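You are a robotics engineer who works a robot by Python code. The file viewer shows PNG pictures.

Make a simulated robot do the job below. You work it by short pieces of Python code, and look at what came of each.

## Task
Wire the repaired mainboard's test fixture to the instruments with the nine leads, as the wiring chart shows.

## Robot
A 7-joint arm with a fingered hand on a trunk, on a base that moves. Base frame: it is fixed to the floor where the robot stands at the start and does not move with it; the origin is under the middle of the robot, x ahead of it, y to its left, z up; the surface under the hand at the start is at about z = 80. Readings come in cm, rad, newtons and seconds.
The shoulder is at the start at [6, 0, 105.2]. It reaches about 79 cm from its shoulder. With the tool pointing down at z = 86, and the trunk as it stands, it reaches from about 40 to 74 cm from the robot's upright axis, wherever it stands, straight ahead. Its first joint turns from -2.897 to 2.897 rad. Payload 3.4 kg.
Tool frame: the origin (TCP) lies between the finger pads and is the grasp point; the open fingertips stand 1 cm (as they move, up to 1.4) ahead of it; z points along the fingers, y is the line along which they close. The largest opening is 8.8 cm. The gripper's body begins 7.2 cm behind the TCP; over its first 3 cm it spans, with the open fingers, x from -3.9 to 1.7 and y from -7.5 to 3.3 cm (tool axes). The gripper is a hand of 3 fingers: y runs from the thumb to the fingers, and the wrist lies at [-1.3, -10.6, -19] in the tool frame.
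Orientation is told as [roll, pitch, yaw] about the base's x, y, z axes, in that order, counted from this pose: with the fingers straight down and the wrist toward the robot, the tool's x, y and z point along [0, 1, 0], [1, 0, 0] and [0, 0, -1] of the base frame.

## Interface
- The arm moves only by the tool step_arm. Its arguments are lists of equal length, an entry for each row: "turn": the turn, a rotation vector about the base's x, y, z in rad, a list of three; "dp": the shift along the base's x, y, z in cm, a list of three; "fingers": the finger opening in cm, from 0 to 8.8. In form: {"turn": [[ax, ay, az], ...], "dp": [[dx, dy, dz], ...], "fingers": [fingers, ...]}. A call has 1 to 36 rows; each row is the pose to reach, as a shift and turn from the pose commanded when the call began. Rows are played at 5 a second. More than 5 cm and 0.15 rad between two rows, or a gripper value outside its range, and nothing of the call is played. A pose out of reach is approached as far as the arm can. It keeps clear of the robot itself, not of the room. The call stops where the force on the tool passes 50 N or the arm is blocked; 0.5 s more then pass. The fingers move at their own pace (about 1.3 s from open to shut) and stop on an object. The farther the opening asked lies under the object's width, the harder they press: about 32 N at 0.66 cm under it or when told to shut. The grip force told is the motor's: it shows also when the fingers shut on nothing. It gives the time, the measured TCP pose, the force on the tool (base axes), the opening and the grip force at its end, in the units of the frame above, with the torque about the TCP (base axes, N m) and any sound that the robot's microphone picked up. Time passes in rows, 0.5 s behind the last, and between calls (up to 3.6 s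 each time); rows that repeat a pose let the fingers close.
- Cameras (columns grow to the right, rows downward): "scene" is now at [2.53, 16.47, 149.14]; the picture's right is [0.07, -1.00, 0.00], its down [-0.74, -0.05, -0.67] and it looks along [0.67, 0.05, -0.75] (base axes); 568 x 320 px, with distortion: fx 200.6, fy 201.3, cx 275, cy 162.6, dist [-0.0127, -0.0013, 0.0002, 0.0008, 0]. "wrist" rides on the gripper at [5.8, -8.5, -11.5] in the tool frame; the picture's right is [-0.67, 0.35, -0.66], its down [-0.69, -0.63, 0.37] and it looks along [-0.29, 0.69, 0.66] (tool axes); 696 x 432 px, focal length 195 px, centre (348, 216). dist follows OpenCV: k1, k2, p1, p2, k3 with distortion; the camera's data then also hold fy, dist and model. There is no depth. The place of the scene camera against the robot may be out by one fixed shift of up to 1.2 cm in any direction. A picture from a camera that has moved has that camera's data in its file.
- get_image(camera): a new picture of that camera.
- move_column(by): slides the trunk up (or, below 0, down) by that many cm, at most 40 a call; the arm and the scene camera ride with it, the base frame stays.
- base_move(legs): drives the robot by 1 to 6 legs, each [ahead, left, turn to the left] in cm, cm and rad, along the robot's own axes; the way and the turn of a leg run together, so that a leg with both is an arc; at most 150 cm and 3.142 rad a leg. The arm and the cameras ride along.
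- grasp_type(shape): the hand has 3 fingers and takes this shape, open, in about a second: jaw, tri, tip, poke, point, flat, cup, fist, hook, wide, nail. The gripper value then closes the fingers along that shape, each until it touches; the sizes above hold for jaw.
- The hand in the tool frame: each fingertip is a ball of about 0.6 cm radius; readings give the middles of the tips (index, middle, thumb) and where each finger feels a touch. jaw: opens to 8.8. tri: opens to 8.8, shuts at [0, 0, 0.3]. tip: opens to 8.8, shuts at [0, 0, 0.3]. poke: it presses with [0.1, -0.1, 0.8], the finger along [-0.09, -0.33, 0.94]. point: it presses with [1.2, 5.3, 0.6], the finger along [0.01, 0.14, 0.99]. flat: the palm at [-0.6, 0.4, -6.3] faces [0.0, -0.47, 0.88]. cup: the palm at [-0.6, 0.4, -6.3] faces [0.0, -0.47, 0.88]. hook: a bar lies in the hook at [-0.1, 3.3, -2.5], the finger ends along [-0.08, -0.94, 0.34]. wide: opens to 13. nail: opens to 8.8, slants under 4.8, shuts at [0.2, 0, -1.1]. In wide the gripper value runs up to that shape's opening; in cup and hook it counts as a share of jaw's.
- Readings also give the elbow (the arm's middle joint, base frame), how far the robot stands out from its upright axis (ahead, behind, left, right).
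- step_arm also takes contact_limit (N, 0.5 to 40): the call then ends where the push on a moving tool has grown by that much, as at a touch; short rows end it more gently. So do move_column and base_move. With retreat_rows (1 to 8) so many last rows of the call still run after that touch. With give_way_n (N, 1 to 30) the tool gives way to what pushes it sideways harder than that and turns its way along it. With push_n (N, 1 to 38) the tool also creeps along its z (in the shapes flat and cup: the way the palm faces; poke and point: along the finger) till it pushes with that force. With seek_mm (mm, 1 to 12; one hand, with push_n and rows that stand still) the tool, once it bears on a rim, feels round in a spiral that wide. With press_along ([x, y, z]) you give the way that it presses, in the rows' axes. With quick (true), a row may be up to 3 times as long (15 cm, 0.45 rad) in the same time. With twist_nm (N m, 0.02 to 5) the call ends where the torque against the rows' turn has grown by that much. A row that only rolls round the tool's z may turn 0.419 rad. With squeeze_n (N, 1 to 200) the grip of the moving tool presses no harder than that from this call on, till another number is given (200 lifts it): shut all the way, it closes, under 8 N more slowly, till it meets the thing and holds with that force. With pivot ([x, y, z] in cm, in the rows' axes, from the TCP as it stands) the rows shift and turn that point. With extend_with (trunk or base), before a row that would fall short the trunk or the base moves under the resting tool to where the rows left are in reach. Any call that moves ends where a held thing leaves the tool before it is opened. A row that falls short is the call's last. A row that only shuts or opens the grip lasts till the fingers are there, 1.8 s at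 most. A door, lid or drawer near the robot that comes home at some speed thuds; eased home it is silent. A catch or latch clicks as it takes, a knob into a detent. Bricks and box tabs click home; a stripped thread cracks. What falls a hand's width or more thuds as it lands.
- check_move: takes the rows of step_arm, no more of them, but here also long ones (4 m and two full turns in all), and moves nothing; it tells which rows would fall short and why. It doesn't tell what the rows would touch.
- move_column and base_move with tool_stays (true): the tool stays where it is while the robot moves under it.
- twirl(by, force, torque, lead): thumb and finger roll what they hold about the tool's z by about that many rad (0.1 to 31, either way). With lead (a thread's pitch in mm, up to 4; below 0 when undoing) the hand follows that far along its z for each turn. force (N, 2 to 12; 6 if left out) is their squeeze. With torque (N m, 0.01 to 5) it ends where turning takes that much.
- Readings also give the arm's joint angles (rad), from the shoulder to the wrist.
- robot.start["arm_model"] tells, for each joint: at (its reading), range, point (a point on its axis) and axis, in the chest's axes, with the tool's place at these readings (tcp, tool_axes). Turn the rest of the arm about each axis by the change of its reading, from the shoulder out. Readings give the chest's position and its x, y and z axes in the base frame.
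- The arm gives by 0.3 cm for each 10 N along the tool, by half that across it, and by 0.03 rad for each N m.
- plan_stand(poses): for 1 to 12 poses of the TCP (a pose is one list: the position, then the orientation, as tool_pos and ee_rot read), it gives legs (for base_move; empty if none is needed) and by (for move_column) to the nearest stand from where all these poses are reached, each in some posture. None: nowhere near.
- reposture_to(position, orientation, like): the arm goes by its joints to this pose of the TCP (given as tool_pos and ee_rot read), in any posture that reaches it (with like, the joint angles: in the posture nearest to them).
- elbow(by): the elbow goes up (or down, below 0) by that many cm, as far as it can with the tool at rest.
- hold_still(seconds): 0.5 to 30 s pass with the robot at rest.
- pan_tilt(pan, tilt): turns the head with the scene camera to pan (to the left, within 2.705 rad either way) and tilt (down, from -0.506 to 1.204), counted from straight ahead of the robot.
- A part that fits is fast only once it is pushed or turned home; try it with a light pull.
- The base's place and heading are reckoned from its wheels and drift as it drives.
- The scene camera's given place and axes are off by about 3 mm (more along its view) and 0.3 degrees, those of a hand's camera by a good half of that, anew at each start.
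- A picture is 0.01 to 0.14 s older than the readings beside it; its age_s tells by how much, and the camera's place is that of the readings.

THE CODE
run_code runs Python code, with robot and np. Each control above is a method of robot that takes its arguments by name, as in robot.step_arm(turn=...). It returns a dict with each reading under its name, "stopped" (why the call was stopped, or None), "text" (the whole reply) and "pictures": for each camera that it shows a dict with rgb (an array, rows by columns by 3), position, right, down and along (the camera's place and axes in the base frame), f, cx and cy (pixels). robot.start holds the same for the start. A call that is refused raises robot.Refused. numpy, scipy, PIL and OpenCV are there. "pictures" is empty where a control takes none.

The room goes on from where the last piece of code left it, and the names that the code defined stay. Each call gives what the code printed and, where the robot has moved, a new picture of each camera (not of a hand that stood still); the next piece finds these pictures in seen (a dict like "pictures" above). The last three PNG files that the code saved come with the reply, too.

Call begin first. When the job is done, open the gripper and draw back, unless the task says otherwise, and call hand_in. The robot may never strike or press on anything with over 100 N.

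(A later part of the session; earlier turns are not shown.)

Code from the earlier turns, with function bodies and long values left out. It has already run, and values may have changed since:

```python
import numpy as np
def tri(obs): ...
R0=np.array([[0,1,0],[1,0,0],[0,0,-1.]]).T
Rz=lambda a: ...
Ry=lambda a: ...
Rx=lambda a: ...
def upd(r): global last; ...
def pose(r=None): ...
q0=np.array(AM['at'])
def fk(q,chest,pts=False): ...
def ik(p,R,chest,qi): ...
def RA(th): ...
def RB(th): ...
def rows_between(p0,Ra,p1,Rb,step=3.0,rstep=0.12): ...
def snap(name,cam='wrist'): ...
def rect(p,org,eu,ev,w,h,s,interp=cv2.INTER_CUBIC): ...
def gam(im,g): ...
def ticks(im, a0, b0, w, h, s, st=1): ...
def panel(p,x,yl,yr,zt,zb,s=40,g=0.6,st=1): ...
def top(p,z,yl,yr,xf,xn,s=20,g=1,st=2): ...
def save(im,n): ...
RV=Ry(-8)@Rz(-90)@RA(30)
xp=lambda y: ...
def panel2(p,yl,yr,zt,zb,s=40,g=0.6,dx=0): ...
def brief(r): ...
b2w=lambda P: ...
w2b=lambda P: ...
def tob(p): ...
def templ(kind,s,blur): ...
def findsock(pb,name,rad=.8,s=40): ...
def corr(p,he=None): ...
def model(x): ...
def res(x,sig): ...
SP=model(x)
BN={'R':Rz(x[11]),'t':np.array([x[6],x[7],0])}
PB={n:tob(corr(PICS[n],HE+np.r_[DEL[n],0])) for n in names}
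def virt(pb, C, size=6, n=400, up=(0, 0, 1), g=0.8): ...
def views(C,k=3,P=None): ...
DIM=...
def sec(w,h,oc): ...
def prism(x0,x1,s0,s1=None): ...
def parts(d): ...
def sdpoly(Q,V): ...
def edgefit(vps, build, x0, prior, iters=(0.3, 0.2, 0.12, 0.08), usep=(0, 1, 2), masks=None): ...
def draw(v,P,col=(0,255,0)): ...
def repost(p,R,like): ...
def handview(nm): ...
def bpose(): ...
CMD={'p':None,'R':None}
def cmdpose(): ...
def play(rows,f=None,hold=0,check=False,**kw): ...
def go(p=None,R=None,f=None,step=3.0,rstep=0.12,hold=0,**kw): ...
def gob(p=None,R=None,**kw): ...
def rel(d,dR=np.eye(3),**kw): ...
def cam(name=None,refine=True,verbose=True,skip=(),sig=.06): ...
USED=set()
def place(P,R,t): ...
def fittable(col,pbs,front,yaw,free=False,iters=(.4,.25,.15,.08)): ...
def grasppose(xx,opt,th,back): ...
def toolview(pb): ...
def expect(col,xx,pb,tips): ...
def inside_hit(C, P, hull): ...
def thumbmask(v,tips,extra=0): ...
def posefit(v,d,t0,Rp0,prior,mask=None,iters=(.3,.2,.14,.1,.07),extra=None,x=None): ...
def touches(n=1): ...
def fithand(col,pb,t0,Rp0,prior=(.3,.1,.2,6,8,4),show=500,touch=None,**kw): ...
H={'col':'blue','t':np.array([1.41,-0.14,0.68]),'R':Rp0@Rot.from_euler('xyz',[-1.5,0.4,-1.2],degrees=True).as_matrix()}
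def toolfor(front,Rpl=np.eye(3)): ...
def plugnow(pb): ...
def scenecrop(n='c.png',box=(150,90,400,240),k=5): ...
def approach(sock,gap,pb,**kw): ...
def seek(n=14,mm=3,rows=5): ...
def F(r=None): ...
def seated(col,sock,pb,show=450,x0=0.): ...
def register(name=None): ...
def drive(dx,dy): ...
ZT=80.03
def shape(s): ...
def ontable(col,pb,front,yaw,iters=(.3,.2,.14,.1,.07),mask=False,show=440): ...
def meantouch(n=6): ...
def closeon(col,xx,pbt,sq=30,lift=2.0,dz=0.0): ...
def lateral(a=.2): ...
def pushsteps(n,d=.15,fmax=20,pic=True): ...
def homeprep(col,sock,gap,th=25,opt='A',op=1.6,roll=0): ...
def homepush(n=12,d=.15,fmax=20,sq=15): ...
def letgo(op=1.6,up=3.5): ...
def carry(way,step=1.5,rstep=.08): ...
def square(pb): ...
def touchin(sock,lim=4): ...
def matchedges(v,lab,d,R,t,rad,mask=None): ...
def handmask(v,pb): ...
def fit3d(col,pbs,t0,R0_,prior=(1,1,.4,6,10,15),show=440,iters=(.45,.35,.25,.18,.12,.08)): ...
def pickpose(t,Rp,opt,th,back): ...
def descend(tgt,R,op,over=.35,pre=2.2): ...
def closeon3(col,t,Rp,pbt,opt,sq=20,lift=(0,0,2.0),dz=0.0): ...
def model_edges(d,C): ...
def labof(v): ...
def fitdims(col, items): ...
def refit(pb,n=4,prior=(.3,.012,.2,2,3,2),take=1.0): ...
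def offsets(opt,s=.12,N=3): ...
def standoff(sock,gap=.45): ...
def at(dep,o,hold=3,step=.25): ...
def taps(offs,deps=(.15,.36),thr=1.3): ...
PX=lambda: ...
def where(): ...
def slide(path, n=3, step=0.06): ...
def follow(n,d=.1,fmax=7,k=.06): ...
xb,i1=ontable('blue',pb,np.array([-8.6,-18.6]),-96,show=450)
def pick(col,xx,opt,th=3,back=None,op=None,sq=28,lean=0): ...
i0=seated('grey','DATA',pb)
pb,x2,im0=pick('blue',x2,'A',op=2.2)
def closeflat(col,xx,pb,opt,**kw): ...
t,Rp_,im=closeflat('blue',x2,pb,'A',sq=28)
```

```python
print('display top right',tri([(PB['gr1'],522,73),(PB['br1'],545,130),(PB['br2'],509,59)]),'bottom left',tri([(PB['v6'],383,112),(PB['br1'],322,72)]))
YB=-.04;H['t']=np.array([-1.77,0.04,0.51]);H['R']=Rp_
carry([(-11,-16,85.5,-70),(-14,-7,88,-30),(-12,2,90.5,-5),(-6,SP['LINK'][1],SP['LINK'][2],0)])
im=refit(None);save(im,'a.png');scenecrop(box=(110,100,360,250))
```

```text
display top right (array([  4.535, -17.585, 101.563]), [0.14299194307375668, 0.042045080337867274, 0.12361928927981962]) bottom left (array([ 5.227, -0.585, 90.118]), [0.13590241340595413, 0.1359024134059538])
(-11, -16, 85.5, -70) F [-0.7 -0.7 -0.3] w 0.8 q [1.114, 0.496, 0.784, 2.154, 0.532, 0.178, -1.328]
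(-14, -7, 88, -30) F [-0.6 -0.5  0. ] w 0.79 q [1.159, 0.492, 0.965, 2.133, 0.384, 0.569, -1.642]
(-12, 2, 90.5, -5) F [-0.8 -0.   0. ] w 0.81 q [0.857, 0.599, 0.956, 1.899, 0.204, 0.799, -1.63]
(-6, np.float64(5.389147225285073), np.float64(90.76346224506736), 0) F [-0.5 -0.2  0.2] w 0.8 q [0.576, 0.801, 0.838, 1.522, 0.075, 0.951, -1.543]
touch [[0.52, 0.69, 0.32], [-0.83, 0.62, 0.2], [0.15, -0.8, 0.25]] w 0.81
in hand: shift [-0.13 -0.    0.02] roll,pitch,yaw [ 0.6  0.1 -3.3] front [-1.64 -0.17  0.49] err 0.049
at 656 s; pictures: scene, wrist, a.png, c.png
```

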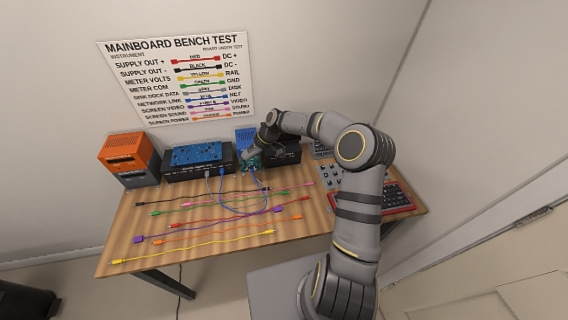

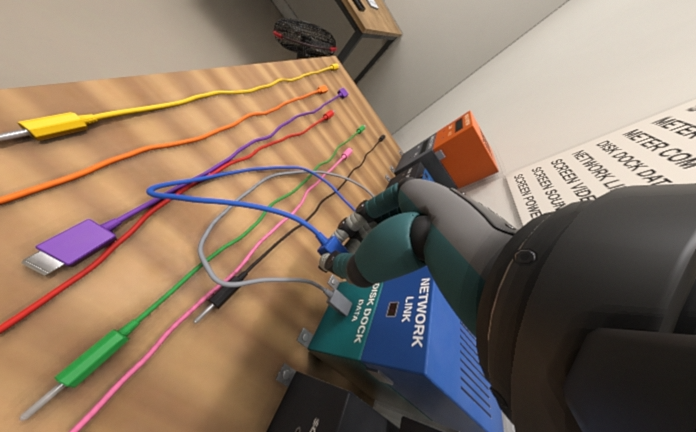

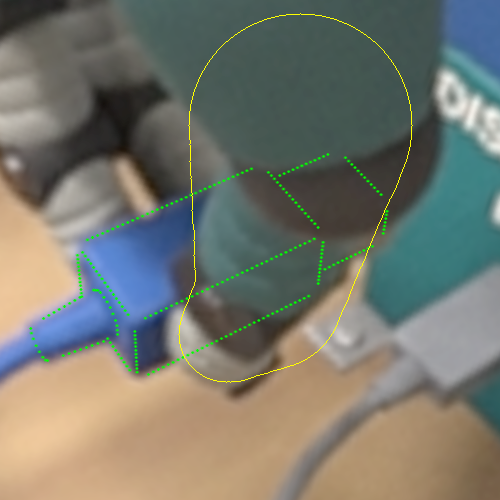

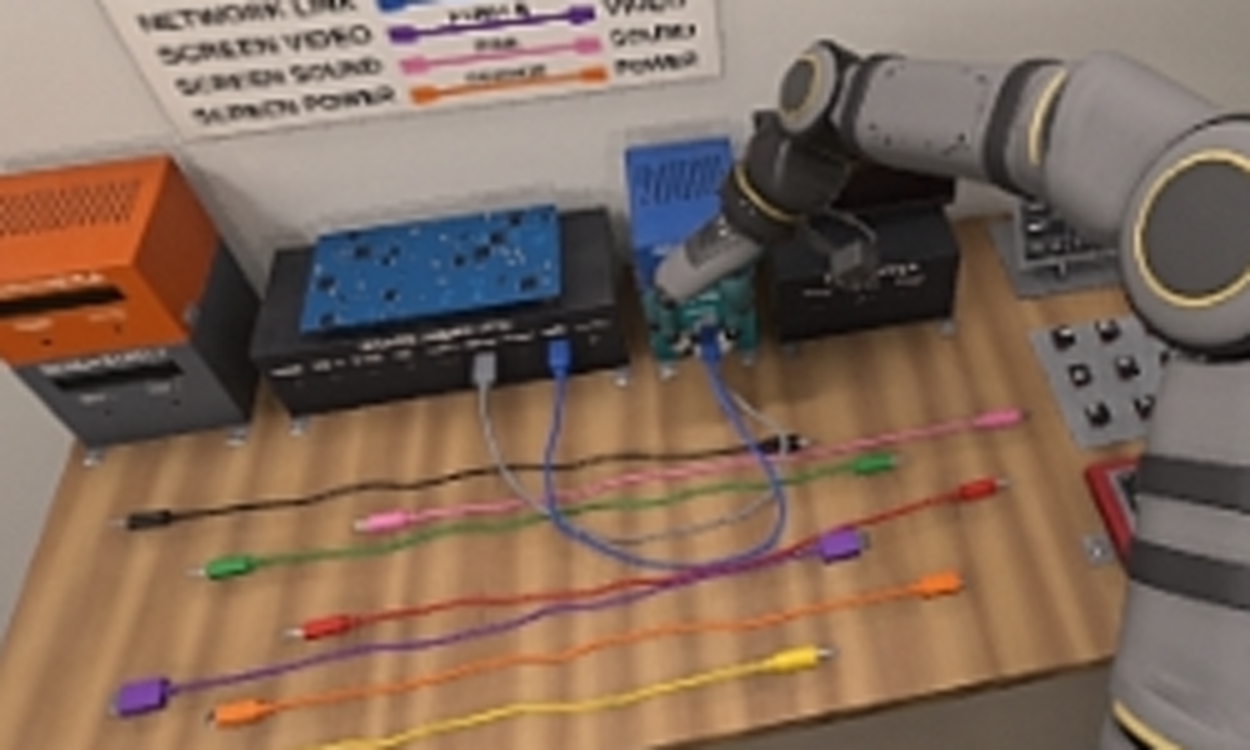

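```python
def search(sock,ys=(0,-.1,.1,-.2,.2,-.3,.3),az=.25,n=3,sink=.28,zb=-.04,dep0=.1):
    if not standoff(sock):return False
    f=at(dep0,np.array([0,zb]),hold=3);x0=where();print('first',x0.round(2),f)
    face=-DIM[H['col']]['nl'];cur=np.zeros(2)
    return lines(ys,az,n,face+sink,cur)
def lines(ys,az,n,xgoal,cur=np.zeros(2)):
    for y in ys:
        r=slide([np.array(a)-cur for a in([y,0],[y,az],[y,-az],[y,0])],n=n);cur=np.array([y,0]);w=where()
        print(y,w.round(2),F(),r['gripper_width'],r.get('touch'),r.get('heard',''))
        if w[0]>xgoal:return True
        if r['stopped']:return False
    return False
ok=search('LINK');print(ok)
pb=cam(verbose=False);save(virt(pb,SP['LINK']+[-1.5,0,0],7,700,g=.6)[0],'a.png')
```

```text
cam fix [-0.038  0.004 -0.035] ['LINK'] rms 0.02
move [3.477 0.083 0.016]
cam fix [-0.036 -0.05  -0.019] ['sSOUND'] rms 0.01
standoff (array([-1.362,  5.404, 90.736]), array([ 0.38 , -0.175,  0.239])) F [ 0.2 -0.  -0.4]
first [-1.03  5.33 90.75] [-3.5 -0.2 -0.1]
0 [-1.05  5.39 90.68] [-3.  -0.1  0. ] 0.81 [[0.59, 0.67, 0.33], [-0.93, 0.7, 0.32], [0.11, -0.81, 0.17]] 
-0.1 [-1.11  5.38 90.69] [-4.9  0.5  0.3] 0.85 [[0.46, 0.78, 0.32], [-0.96, 0.71, 0.35], [0.02, -0.83, 0.17]] 
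0.1 [-1.07  5.48 90.74] [-2.4  0.2 -0.6] 0.78 [[0.57, 0.7, 0.29], [-0.94, 0.65, 0.32], [0.1, -0.82, 0.18]] 
-0.2 [-0.93  5.25 90.69] [-2.3 -0.9 -0.9] 0.83 [[0.62, 0.69, 0.34], [-0.91, 0.73, 0.27], [0.09, -0.82, 0.2]] 
0.2 [-0.82  5.51 90.63] [-2.1 -3.4 -1.3] 0.79 [[0.68, 0.64, 0.32], [-0.82, 0.58, 0.25], [0.04, -0.75, 0.32]] 
True
at 686 s; pictures: scene, wrist, a.png
```

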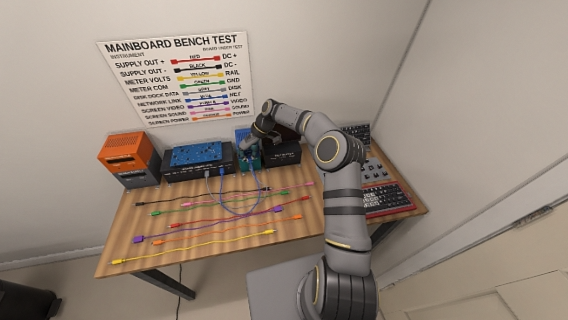

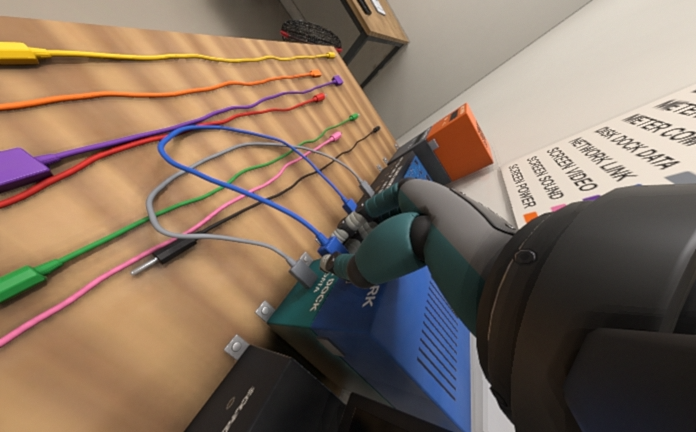

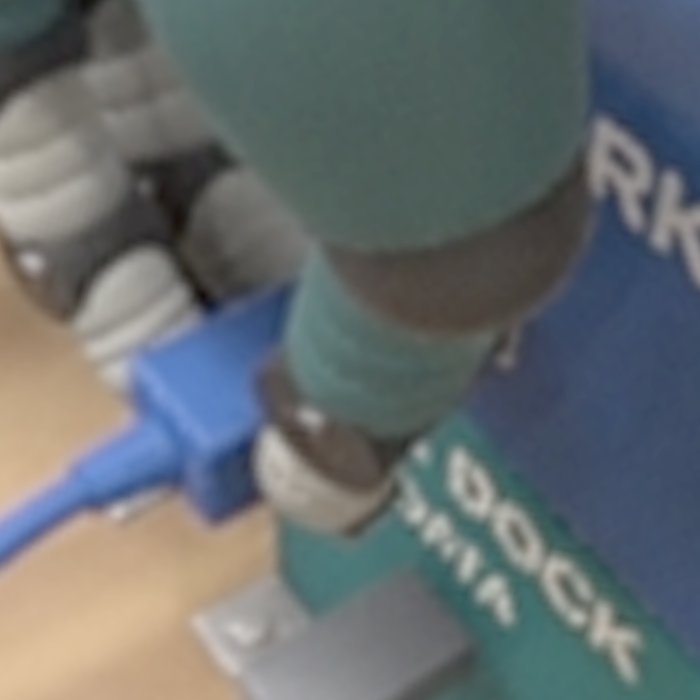

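```python
def centre(n=2):
    f=F();rel([min(0,f[0]*.05),0,0],hold=3)
    for i in range(n):
        f=F();r=rel([0,np.clip(.085*f[1],-.3,.3),np.clip(.11*f[2],-.25,.25)],hold=4);print('centre',f,'->',F())
def drivehome(n=14,d=.15,fmax=17,after=3):
    k=None
    for i in range(n):
        r=rel([d,0,0],hold=2);w=where();print(i,w.round(2),F(),r['ft_torque'],r['gripper_width'],r.get('touch'),r.get('heard',''))
        if 'heard' in r and k is None:k=i
        if -F()[0]>fmax or r['stopped'] or (k is not None and i>=k+after):break
    return k is not None
centre();sn=drivehome();print(sn)
```

```text
centre [-1.7 -3.5 -0.5] -> [-1.4 -2.7  0. ]
centre [-1.4 -2.7  0. ] -> [-1.3 -1.8 -0.1]
0 [-0.78  5.   90.72] [-4.1 -1.  -0.6] [0.0, 0.03, -0.05] 0.77 [[0.48, 0.71, 0.28], [-0.9, 0.8, 0.29], [-0.1, -0.83, 0.19]] 
1 [-0.77  5.16 90.74] [-6.6 -0.7  0.8] [0.01, 0.01, 0.04] 0.76 [[0.59, 0.68, 0.23], [-1.06, 0.78, 0.33], [-0.04, -0.87, 0.21]] 
2 [-0.58  5.12 90.72] [-7.1 -0.5 -0.1] [0.08, 0.01, 0.02] 0.76 [[0.49, 0.69, 0.28], [-1.0, 0.77, 0.24], [-0.02, -0.8, 0.18]] 
3 [-0.51  5.17 90.75] [-8.6 -0.3  0.5] [0.07, 0.01, 0.0] 0.76 [[0.63, 0.59, 0.34], [-1.06, 0.69, 0.26], [-0.08, -0.81, 0.16]] 
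4 [-0.37  5.18 90.71] [-9.8  0.1 -0.8] [0.03, 0.0, 0.0] 0.77 [[0.63, 0.65, 0.33], [-0.9, 0.67, 0.3], [0.13, -0.78, 0.24]] 
5 [-0.27  5.41 90.71] [-11.    0.4  -0.4] [0.02, 0.02, 0.02] 0.77 [[0.57, 0.8, 0.33], [-0.97, 0.66, 0.33], [0.06, -0.79, 0.16]] 
6 [-0.24  5.4  90.71] [-12.3   1.   -0.4] [0.07, 0.02, 0.04] 0.77 [[0.53, 0.8, 0.33], [-0.96, 0.7, 0.33], [0.08, -0.85, 0.1]] 
7 [-0.19  5.21 90.69] [-14.1   1.6  -0.1] [0.04, 0.05, 0.05] 0.82 [[0.45, 0.82, 0.32], [-0.96, 0.68, 0.27], [0.07, -0.86, 0.21]] 
8 [ 0.06  5.23 90.59] [-12.3   0.9  -0.1] [0.02, 0.02, 0.01] 0.82 [[0.48, 0.76, 0.35], [-0.96, 0.74, 0.23], [0.07, -0.77, 0.17]] snap
9 [ 0.29  5.33 90.63] [-13.2   0.8  -1.3] [0.02, 0.03, 0.0] 0.82 [[0.49, 0.73, 0.21], [-0.88, 0.72, 0.27], [0.1, -0.77, 0.17]] 
10 [ 0.3   5.33 90.64] [-15.    1.   -1.9] [0.06, 0.02, -0.02] 0.82 [[0.52, 0.83, 0.36], [-0.93, 0.72, 0.28], [0.06, -0.89, 0.25]] 
11 [ 0.43  5.36 90.7 ] [-16.1   1.   -2.2] [0.05, 0.02, 0.06] 0.83 [[0.81, 0.93, 0.31], [-0.86, 0.72, 0.27], [0.39, -0.65, 0.19]] 
True
at 699 s; pictures: scene, wrist
```

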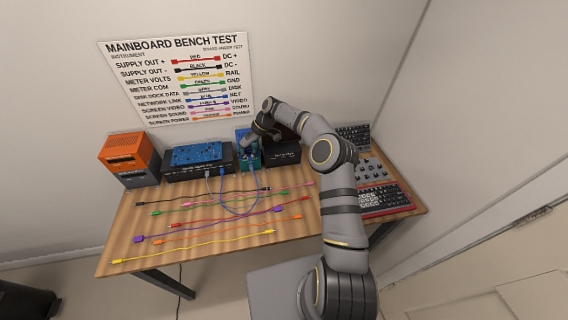

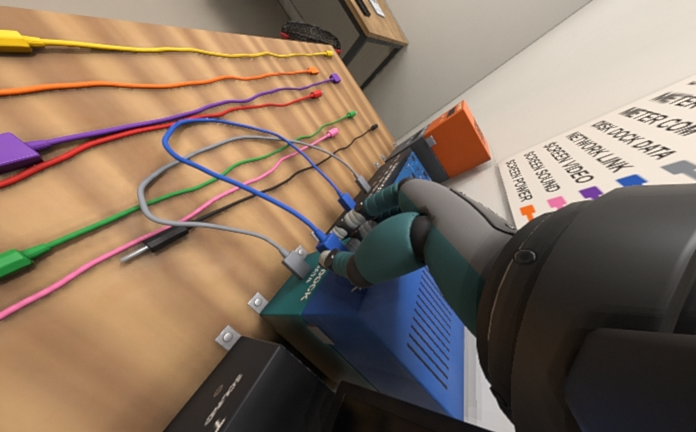

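```python
def release(op=None,sock=None):
    f=F();rel([max(-.8,f[0]*.042),0,0],step=.2,hold=2);print('relaxed',F())
    r=go(f=op or DIM[H['col']]['w']+.55,hold=5);print('open',F(),r.get('touch'))
    brief(rel([-1.2,0,3],step=.8,contact_limit=8));rel([-4,0,2],step=2)
    if sock:USED.add(sock)
release(sock='LINK')
brief(gob([-7,-1,94],RV,hold=1));pb=cam('k1');i0=seated('blue','LINK',pb)
brief(gob([-12,-7,90],Rz(-90)@RA(3),hold=1));pb=cam('k2')
save(i0,'a.png');save(top(pb,80.5,22,-14,-2,-30,34,st=2),'b.png');scenecrop(box=(110,100,360,250))
```

```text
relaxed [-2.4  3.4 -1.9]
open [-0.3  0.7  0.3] None
t704.6 p[70.17, 4.42, 94.14] e[-0.021, 0.026, 1.612] F[0.2, -0.9, -1.5] T[0.01, 0.01, -0.01] w2.19 g0.1 q[0.41, 0.942, 0.78, 1.11, 0.012, 1.203, -1.534] 
t709.3 p[65.39, -1.37, 94.04] e[-0.527, -0.139, -0.063] F[0.2, 0.0, 0.5] T[-0.02, -0.01, 0.0] w2.19 g0.1 q[-0.981, 0.393, -0.66, 2.035, -1.197, 0.548, 1.319] 
cam fix [-0.05   0.     0.048] ['POWER', 'sSOUND'] rms 0.09
blue LINK gap -0.01 off [-0.03  0.02] turn [-0.8 -1.3  2. ] err 0.058
t711.2 p[59.93, -7.06, 89.98] e[-0.057, -0.005, -0.059] F[0.4, 0.1, 0.0] T[0.01, -0.01, 0.0] w2.19 g0.1 q[-0.14, 0.145, -0.176, 2.304, -0.649, 0.054, 0.637] 
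cam fix [ 0.054 -0.055  0.059] ['POWER', 'sSOUND'] rms 0.16
at 711 s; pictures: scene, wrist, a.png, b.png, c.png
```

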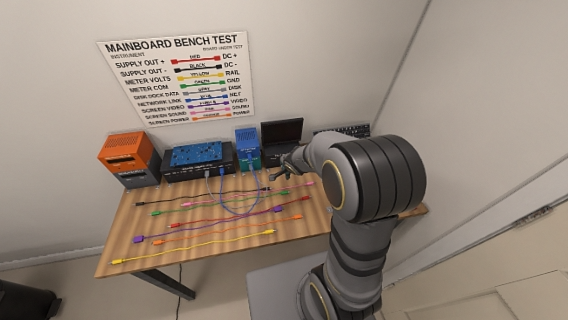

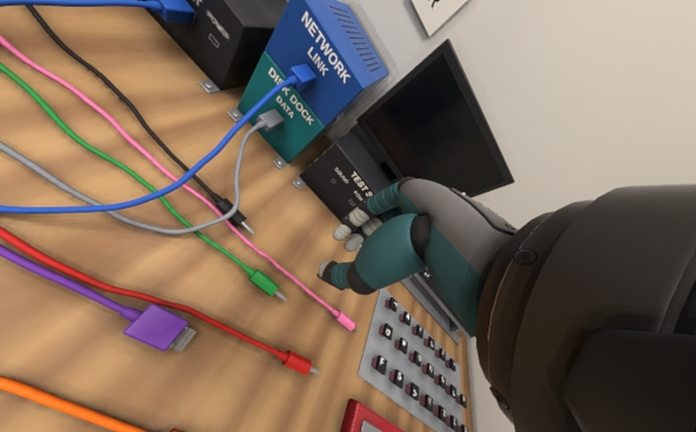

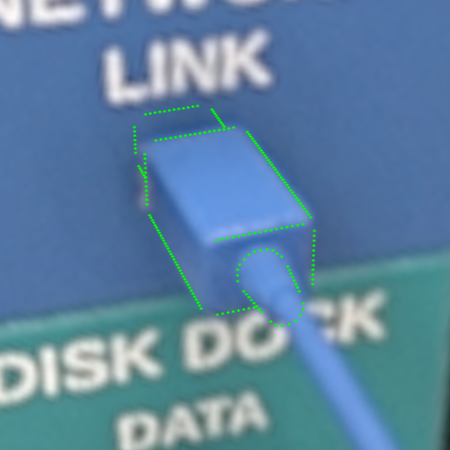

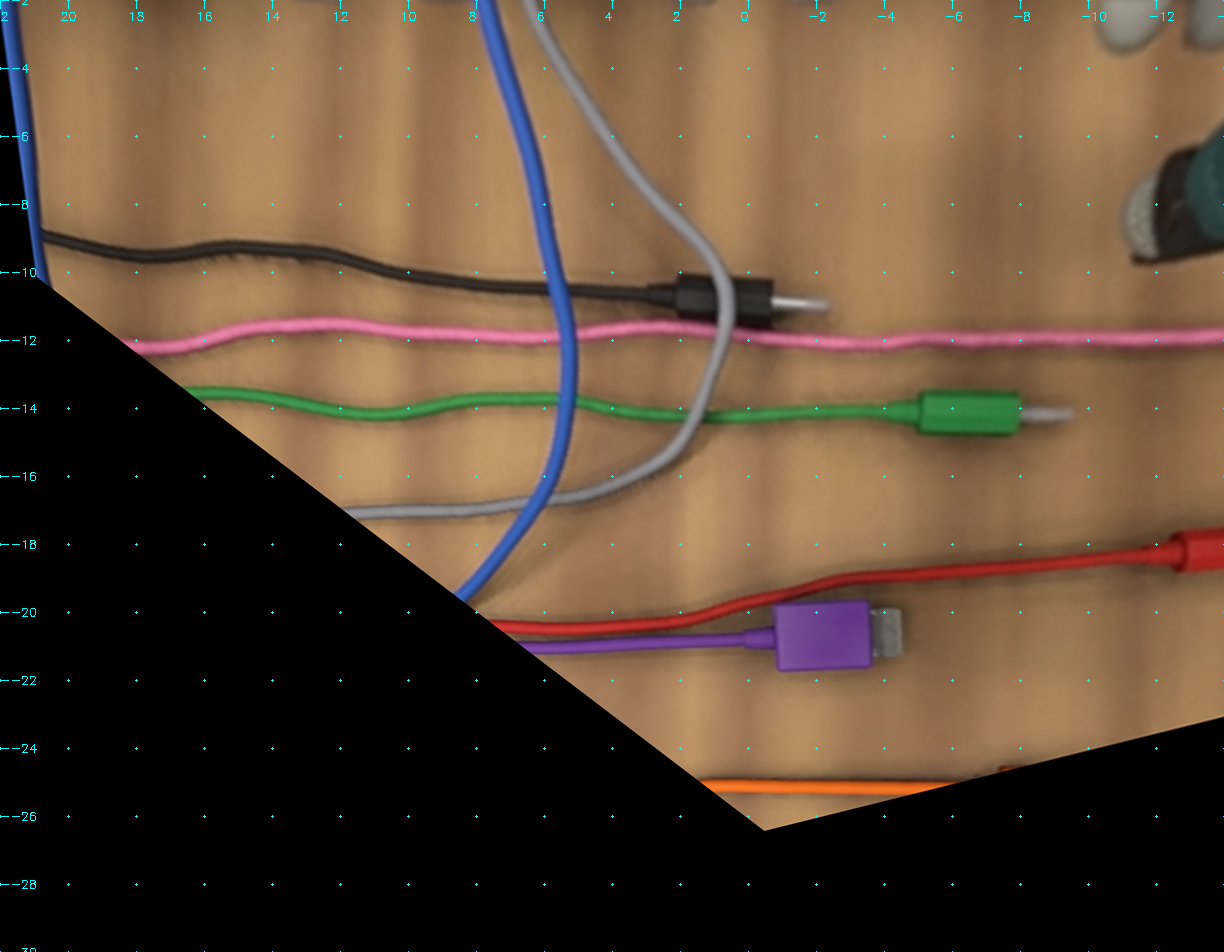

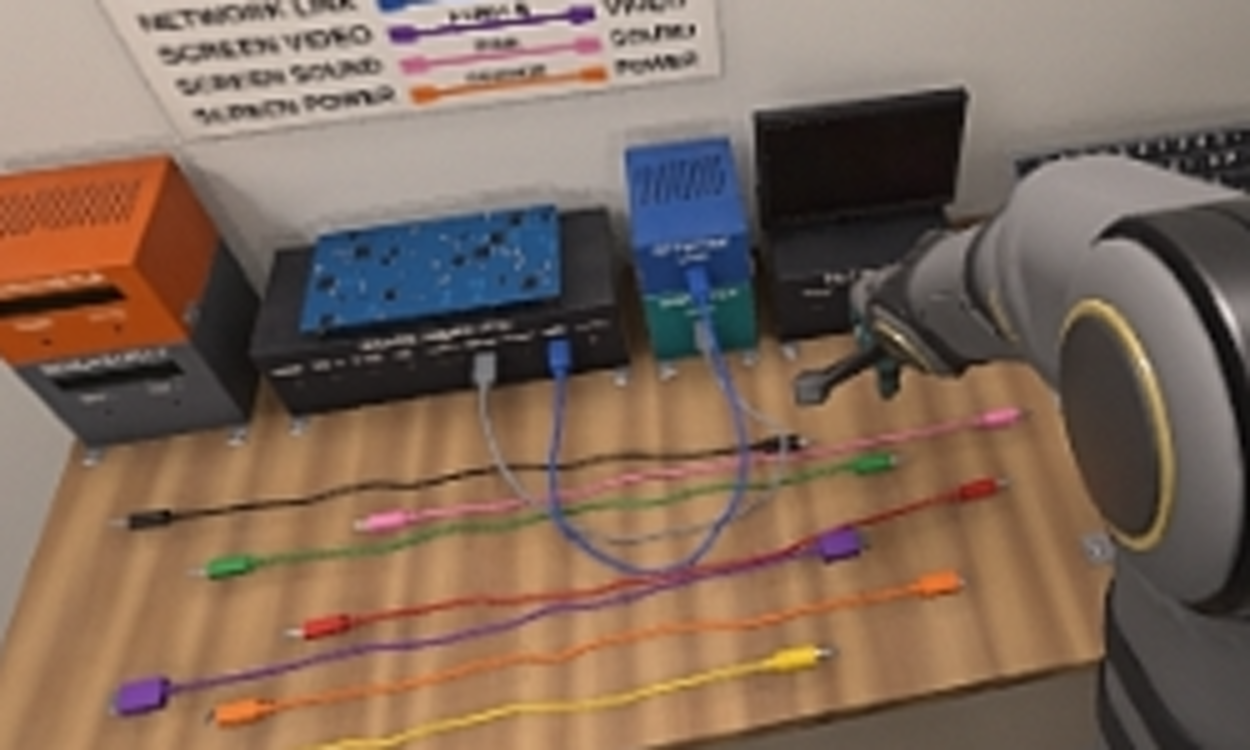

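```python
brief(gob([-16,0,99],R0));drive(0,27)
repost(b2w([-14,28,98]),BN['R']@R0,q0);CMD['p']=None
brief(gob([-10,28,90],Rz(-90)@RA(15),hold=1));pb=register('r5')
brief(gob([-12.5,29,86.5],Rz(90)@RB(5),hold=1));pb=cam('pl1')
xp_,i0=ontable('pink',pb,np.array([-11.97,32.8]),90);save(i0,'a.png');save(top(pb,80.5,56,22,-2,-28,36,st=2),'b.png')
```

```text
t713.7 p[56.42, 0.07, 98.88] e[-0.003, -0.005, -0.06] F[0.1, 0.2, 0.7] T[-0.01, 0.02, -0.01] w2.19 g0.1 q[-0.14, -0.19, 0.054, 2.325, -0.37, 0.4, 0.541] 
base [14.14, 21.0, -0.013] None [47.5, 27.2, 27.5, 27.4]
t717.1 p[60.17, 27.93, 98.0] e[0.001, -0.003, -0.056] F[0.4, 0.0, 0.0] T[-0.02, -0.03, -0.02] w2.19 g0.0 q[0.222, -0.045, 0.435, 2.203, -0.379, 0.374, 0.569] 
t719.0 p[64.03, 27.7, 90.09] e[-0.265, -0.002, -0.064] F[-0.2, -0.7, -0.1] T[-0.03, 0.0, 0.02] w2.19 g0.0 q[0.108, 0.363, 0.482, 2.058, -1.34, 0.595, 1.37] 
cam fix [-0.1   -0.155 -0.051] ['RAIL', 'DC+', 'GND', 'DC-', 'VIDEO'] rms 0.05
rot [ 0.171 -0.022 -0.163]
BN [72.446 -0.696  0.   ] -3.4806092447184236
t720.2 p[61.62, 29.11, 86.54] e[0.085, 0.001, -0.064] F[-0.6, 0.4, -0.1] T[0.01, 0.0, 0.02] w2.19 g0.0 q[0.201, 0.333, 0.424, 2.239, -1.868, 0.199, 2.044] 
cam fix [ 0.002 -0.013  0.064] ['RAIL', 'DC+', 'GND', 'DC-'] rms 0.09
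pink on table [-11.94  32.9   80.03  90.27] err 0.031
at 720 s; pictures: scene, wrist, a.png, b.png
```

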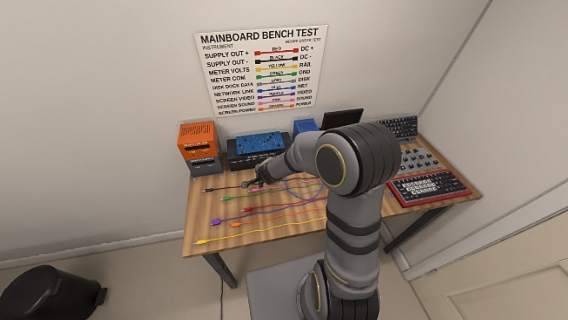

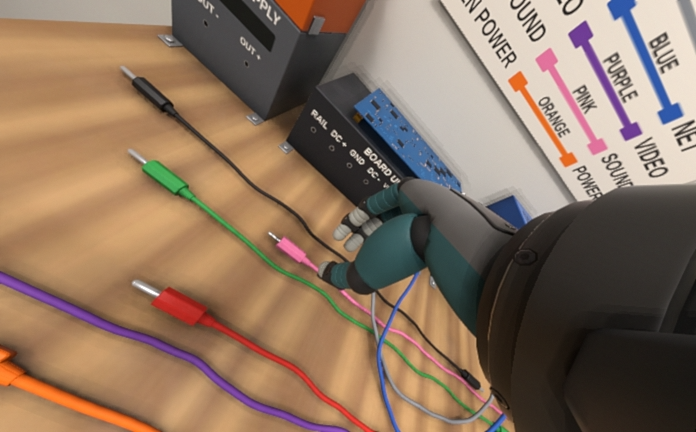

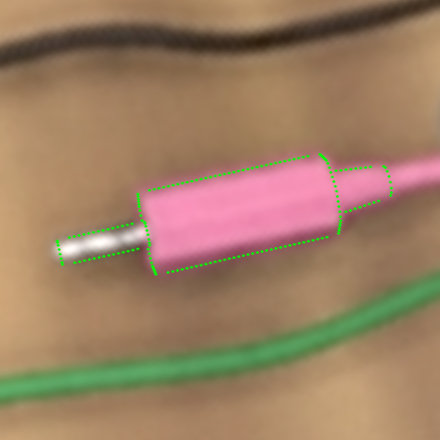

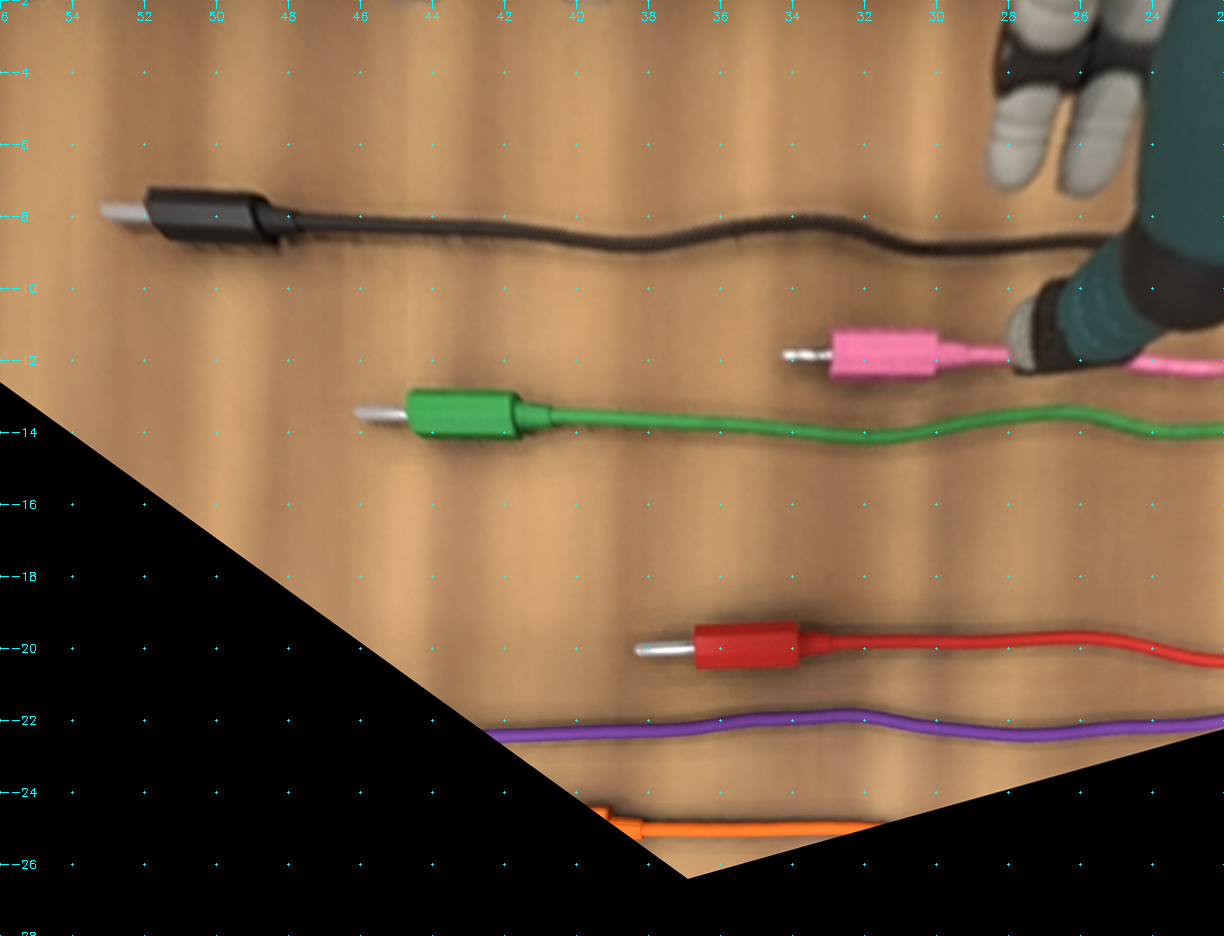

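```python
def pick(col,xx,opt,th=3,back=None,op=None,lean=0,side=0):
    back=back or (1.55 if opt=='B' else 1.85);op=op or DIM[col]['w']+.8
    Rp=Rz(xx[3]);tgt,R=pickpose(np.r_[xx[:2],ZT+.8]+Rp@[0,side,0],Rp@Rx(lean),opt,th,back)
    pb=descend(tgt,R,op,over=.3)
    x2,im0=ontable(col,pb,xx,xx[3],iters=(.2,.14,.1,.07),mask=True,show=500)
    return pb,x2,im0
def closeon3(col,t,Rp,pbt,opt,sq=20,lift=(0,0,2.0),dz=0.0):
    r=rel([0,0,dz],f=0,hold=7,squeeze_n=sq);brief(r)
    r=rel(lift,step=.5,hold=1);brief(r)
    t0=pbt['tR'].T@(np.array(t)-pbt['tp']);Rp0=pbt['tR'].T@Rp;print('expected front',t0.round(2))
    H.update(col=col,t=t0,R=Rp0,t0=t0.copy(),R0=Rp0.copy(),opt=opt)
    return refit(None,prior=(.3,.012,.2,.3 if DIM[col]['oct'] else 2,4,2))
pb,x2,im0=pick('pink',xp_,'B',th=4,op=1.95,side=-.15)
im=closeflat('pink',x2,pb,'B',sq=22,dz=-.05);save(np.hstack([im0,im]),'a.png')
```

```text
t721.1 p[62.56, 31.29, 85.76] e[0.067, 0.005, -0.056] F[-0.6, -0.1, -0.2] T[0.04, 0.01, -0.03] w2.05 g0.0 q[0.129, 0.398, 0.422, 2.175, -1.761, 0.26, 1.953] 
cam fix [0.011 0.064 0.078] ['RAIL', 'DC+', 'GND'] rms 0.09
STOPPED: stopped in row 12: the force on the tool changed by as much as was asked; the commanded pose now lies on the row's line, as far along as the tool got []
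t727.0 p[62.56, 31.13, 81.11] e[0.067, 0.005, -0.056] F[-0.4, -0.9, 1.8] T[-0.04, 0.02, -0.02] w2.06 g0.1 q[0.206, 0.583, 0.497, 2.157, -2.147, 0.375, 2.264] STOP: stopped in row 12: the force on the tool changed by as much as was asked; the commanded pose now lies on the row's line, as far along as the tool got
    stopped in row 12 : the force on the tool changed by as much as was asked; the commanded pose now lies on the row's line, as far along as the tool got
cam fix [ 0.012  0.105 -0.065] ['RAIL', 'DC+', 'GND', 'DC-', 'OUT+'] rms 0.05
tool [-11.9    31.277  81.03 ] aim [-11.782  31.327  81.129]
pink on table [-11.95  32.86  80.03  91.03] err 0.056
t729.1 p[62.56, 31.15, 81.12] e[0.067, 0.005, -0.056] F[0.4, 0.1, 0.7] T[0.0, -0.03, -0.02] w0.82 g22.0 q[0.208, 0.583, 0.499, 2.157, -2.149, 0.377, 2.265] 
    mean force : [-0.04, -0.41, 1.34]
    touch : [[0.76, 0.56, 0.3], [-1.03, 0.57, 0.37], [0.01, -0.68, 0.31]]
t730.7 p[62.6, 31.19, 83.09] e[0.067, 0.005, -0.056] F[0.5, 0.3, -0.2] T[0.01, -0.01, 0.02] w0.84 g22.0 q[0.182, 0.503, 0.475, 2.169, -2.023, 0.325, 2.173] 
    touch : [[0.72, 0.53, 0.32], [-0.99, 0.5, 0.33], [0.13, -0.78, 0.3]]
expected front [ 1.55 -0.04  0.53]
touch [[0.71, 0.49, 0.31], [-1.0, 0.52, 0.3], [0.15, -0.81, 0.3]] w 0.84
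in hand: shift [ 0.12  0.   -0.03] roll,pitch,yaw [-0.   2.   0.5] front [ 1.66 -0.21  0.56] err 0.028
at 733 s; pictures: scene, wrist, a.png
```

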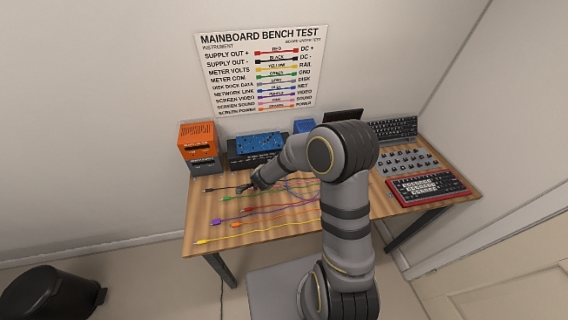

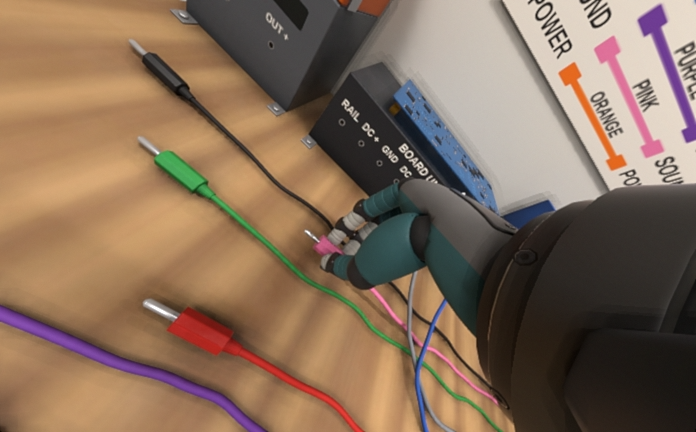

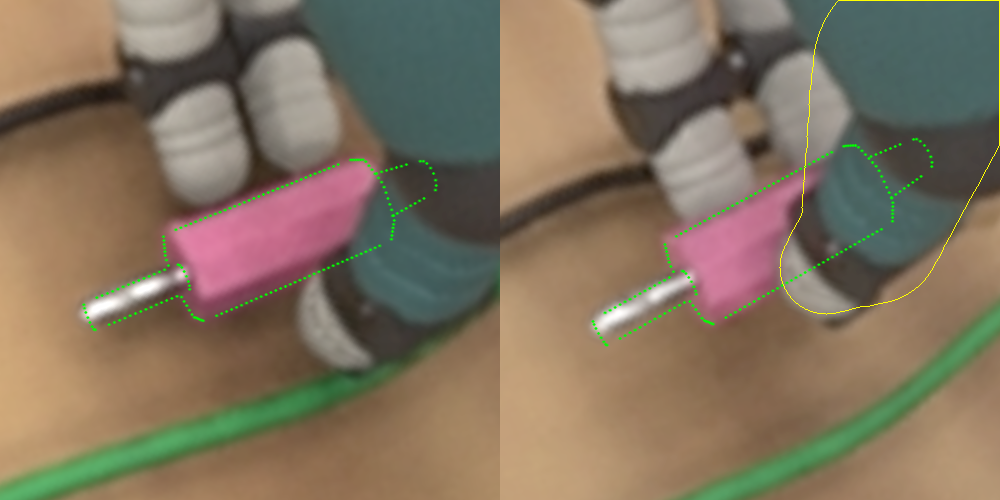

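```python
carry([(-12,31,86,60),(-11,26,87.5,25),(-10.5,SP['SOUND'][1],86.5,0)])
im=refit(None,prior=(.3,.012,.2,.3,4,2));pb=cam('p1');print(plugnow(pb));save(im,'a.png');scenecrop(box=(140,100,390,250))
```

```text
(-12, 31, 86, 60) F [ 0.1  0.7 -0.6] w 0.82 q [0.091, 0.407, 0.503, 2.159, -1.443, 0.639, 2.19]
STOPPED: stopped in row 5: the held thing left the tool; the commanded pose is now the measured one []
(-11, 26, 87.5, 25) F [0.8 0.2 0.4] w 0.03 q [0.066, 0.421, 0.489, 2.112, -1.311, 0.768, 2.25]
in hand: shift [ 0.06 -0.    0.42] roll,pitch,yaw [0.  5.4 2.3] front [ 1.76 -0.22  0.15] err 0.094
cam fix [-0.016  0.068  0.034] ['RAIL', 'DC+', 'GND', 'DC-', 'VIDEO', 'SOUND'] rms 0.08
(array([-11.639,  29.462,  86.916]), array([-0.173,  5.426, 50.079]))
at 738 s; pictures: scene, wrist, a.png, c.png
```

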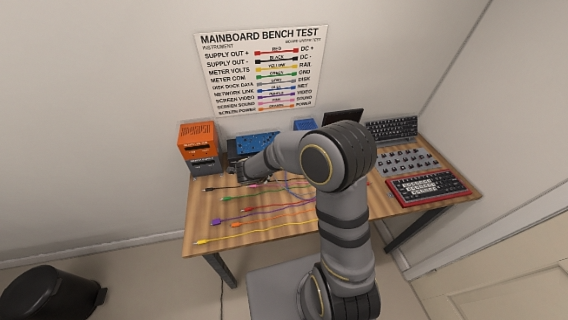

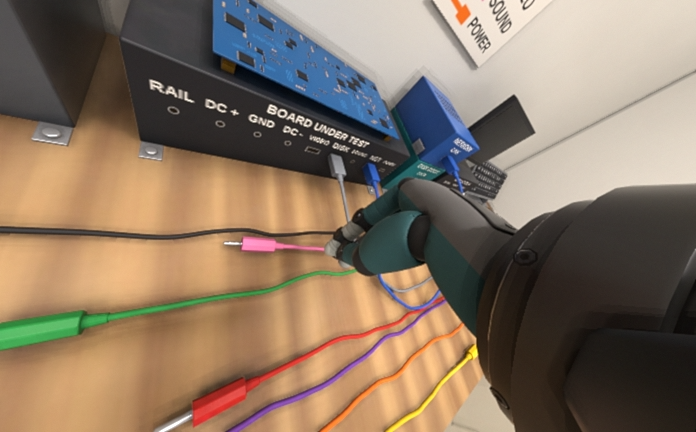

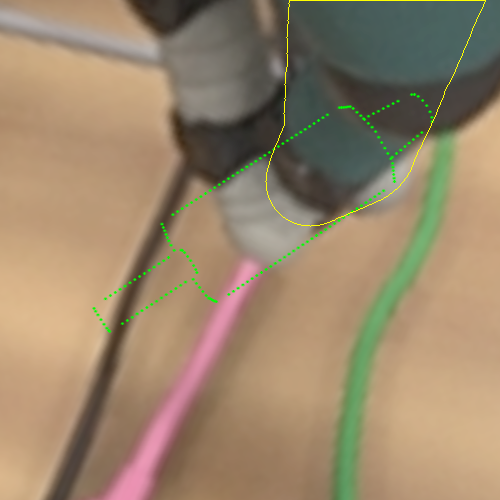

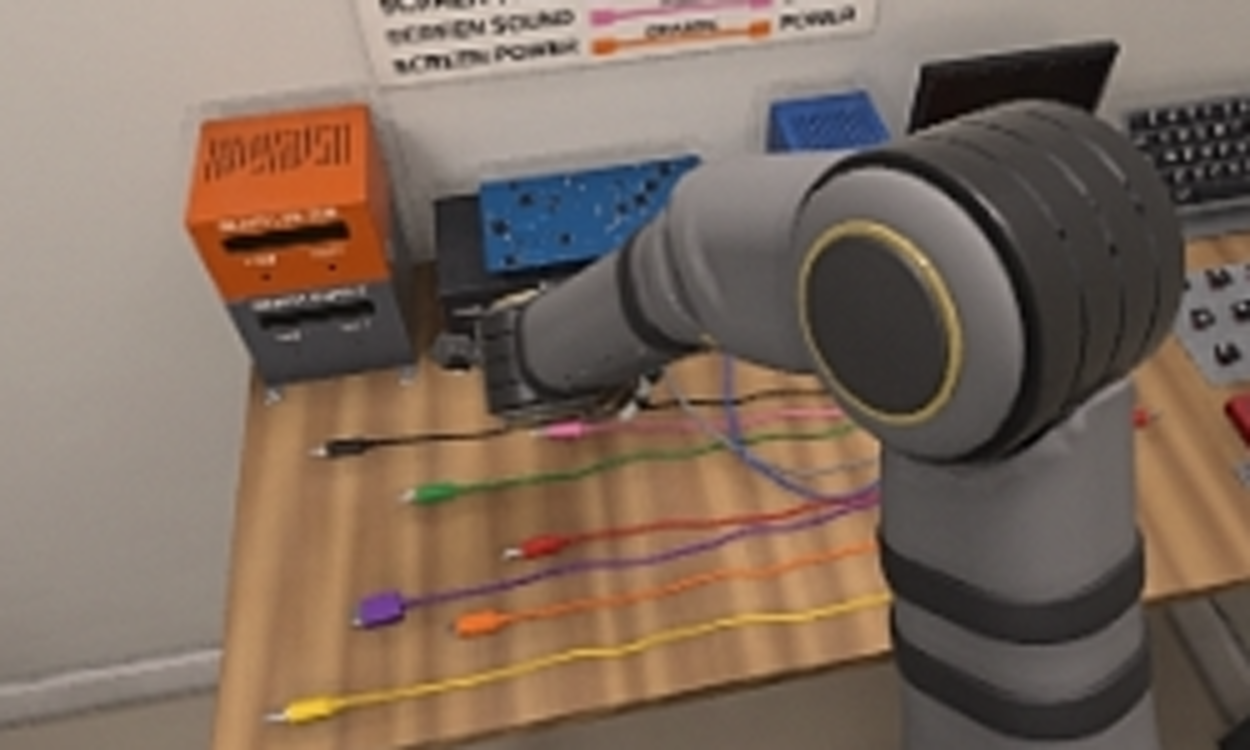

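```python
go(f=2.0,hold=3)
brief(gob([-11,30,86.5],Rz(90)@RB(5),hold=1));pb=cam('pl2');save(top(pb,80.5,44,22,-2,-20,40,st=1),'b.png')
```

```text
t741.9 p[63.17, 29.79, 86.58] e[0.089, -0.002, -0.059] F[0.1, 0.3, -0.2] T[-0.03, -0.02, -0.01] w1.96 g0.2 q[0.194, 0.38, 0.429, 2.171, -1.763, 0.206, 1.927] 
cam fix [-0.049  0.115 -0.011] ['RAIL', 'DC+', 'GND', 'DC-'] rms 0.11
at 742 s; pictures: scene, wrist, b.png
```

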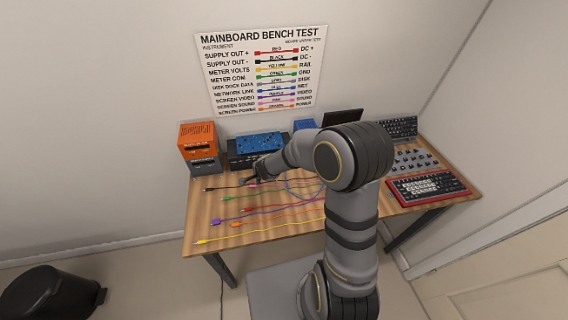

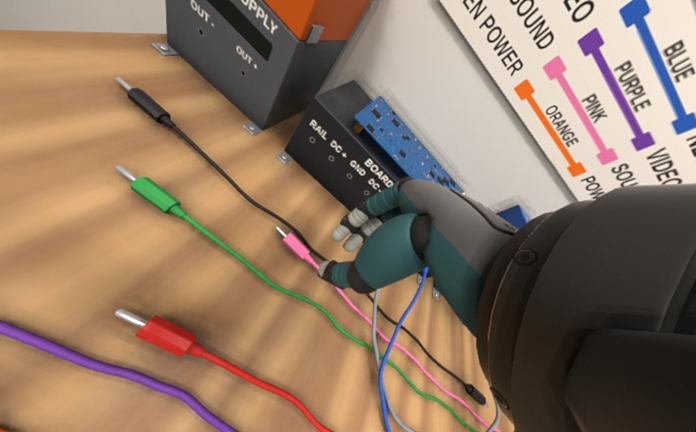

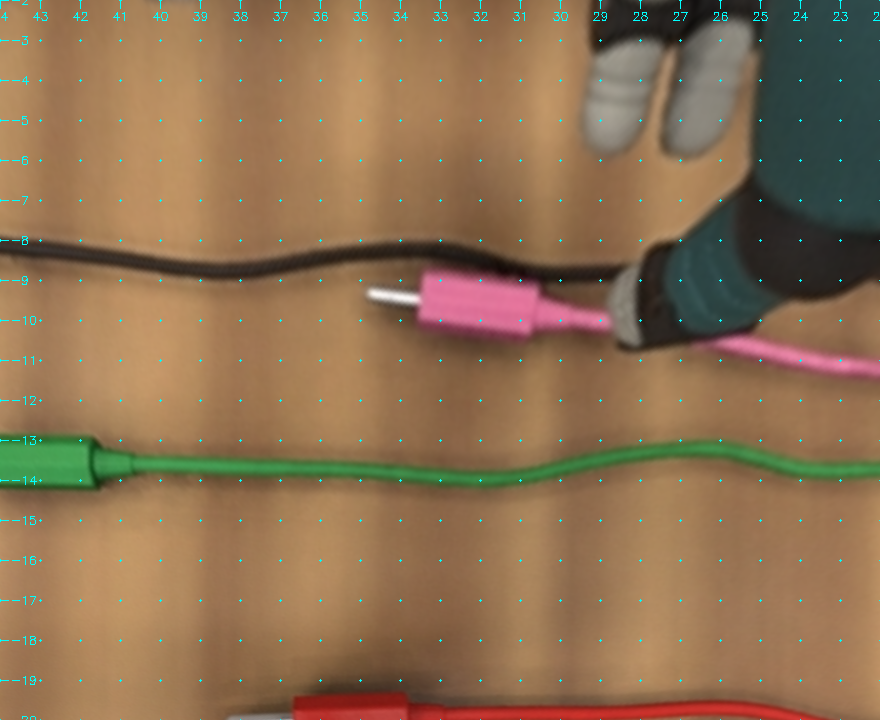

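```python
def totable(p,R,up=.08):
    gob(np.r_[p,85],R,step=2);gob(np.r_[p,82.2],R,step=1,contact_limit=3,hold=1);pb=cam(verbose=False)
    r=rel(np.r_[p,80.75]-pb['tp'],step=.15,contact_limit=2.5,hold=1);print('down',bpose()[0].round(2),r['stopped'] is not None,r.get('touch'));rel([0,0,up])
go(f=.2,hold=5,squeeze_n=10)
totable([-10.6,37.0],R0)
r=rel([3.6,0,0],step=.4,contact_limit=5);brief(r);rel([-.5,0,0]);rel([0,0,4],step=1.5)
go(f=2.0,hold=4);brief(gob([-11,30,86.5],Rz(90)@RB(5),hold=1));pb=cam('pl2');save(top(pb,80.5,44,22,-2,-20,40,st=1),'b.png')
xp_,i0=ontable('pink',pb,np.array([-9.5,33.45]),85);save(i0,'a.png')
```

```text
STOPPED: stopped in row 11: the force on the tool changed by as much as was asked; the commanded pose now lies on the row's line, as far along as the tool got []
down [-10.6   36.68  80.96] True [[0.82, 0.81, 1.05], None, None]
t752.8 p[67.68, 36.5, 81.11] e[-0.002, 0.005, -0.059] F[0.4, -0.3, 0.7] T[0.01, -0.01, 0.0] w0.34 g0.1 q[-0.021, 0.737, 0.438, 1.838, -1.667, 0.469, 1.82] 
t757.4 p[63.3, 30.36, 86.44] e[0.085, -0.005, -0.056] F[0.1, 0.3, -0.1] T[0.03, 0.02, 0.0] w2.02 g0.0 q[0.176, 0.394, 0.429, 2.161, -1.768, 0.225, 1.936] 
cam fix [-0.01   0.095  0.05 ] ['RAIL', 'DC+', 'GND'] rms 0.09
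pink on table [-9.57 33.5  80.03 83.85] err 0.016
at 757 s; pictures: scene, wrist, b.png, a.png
```

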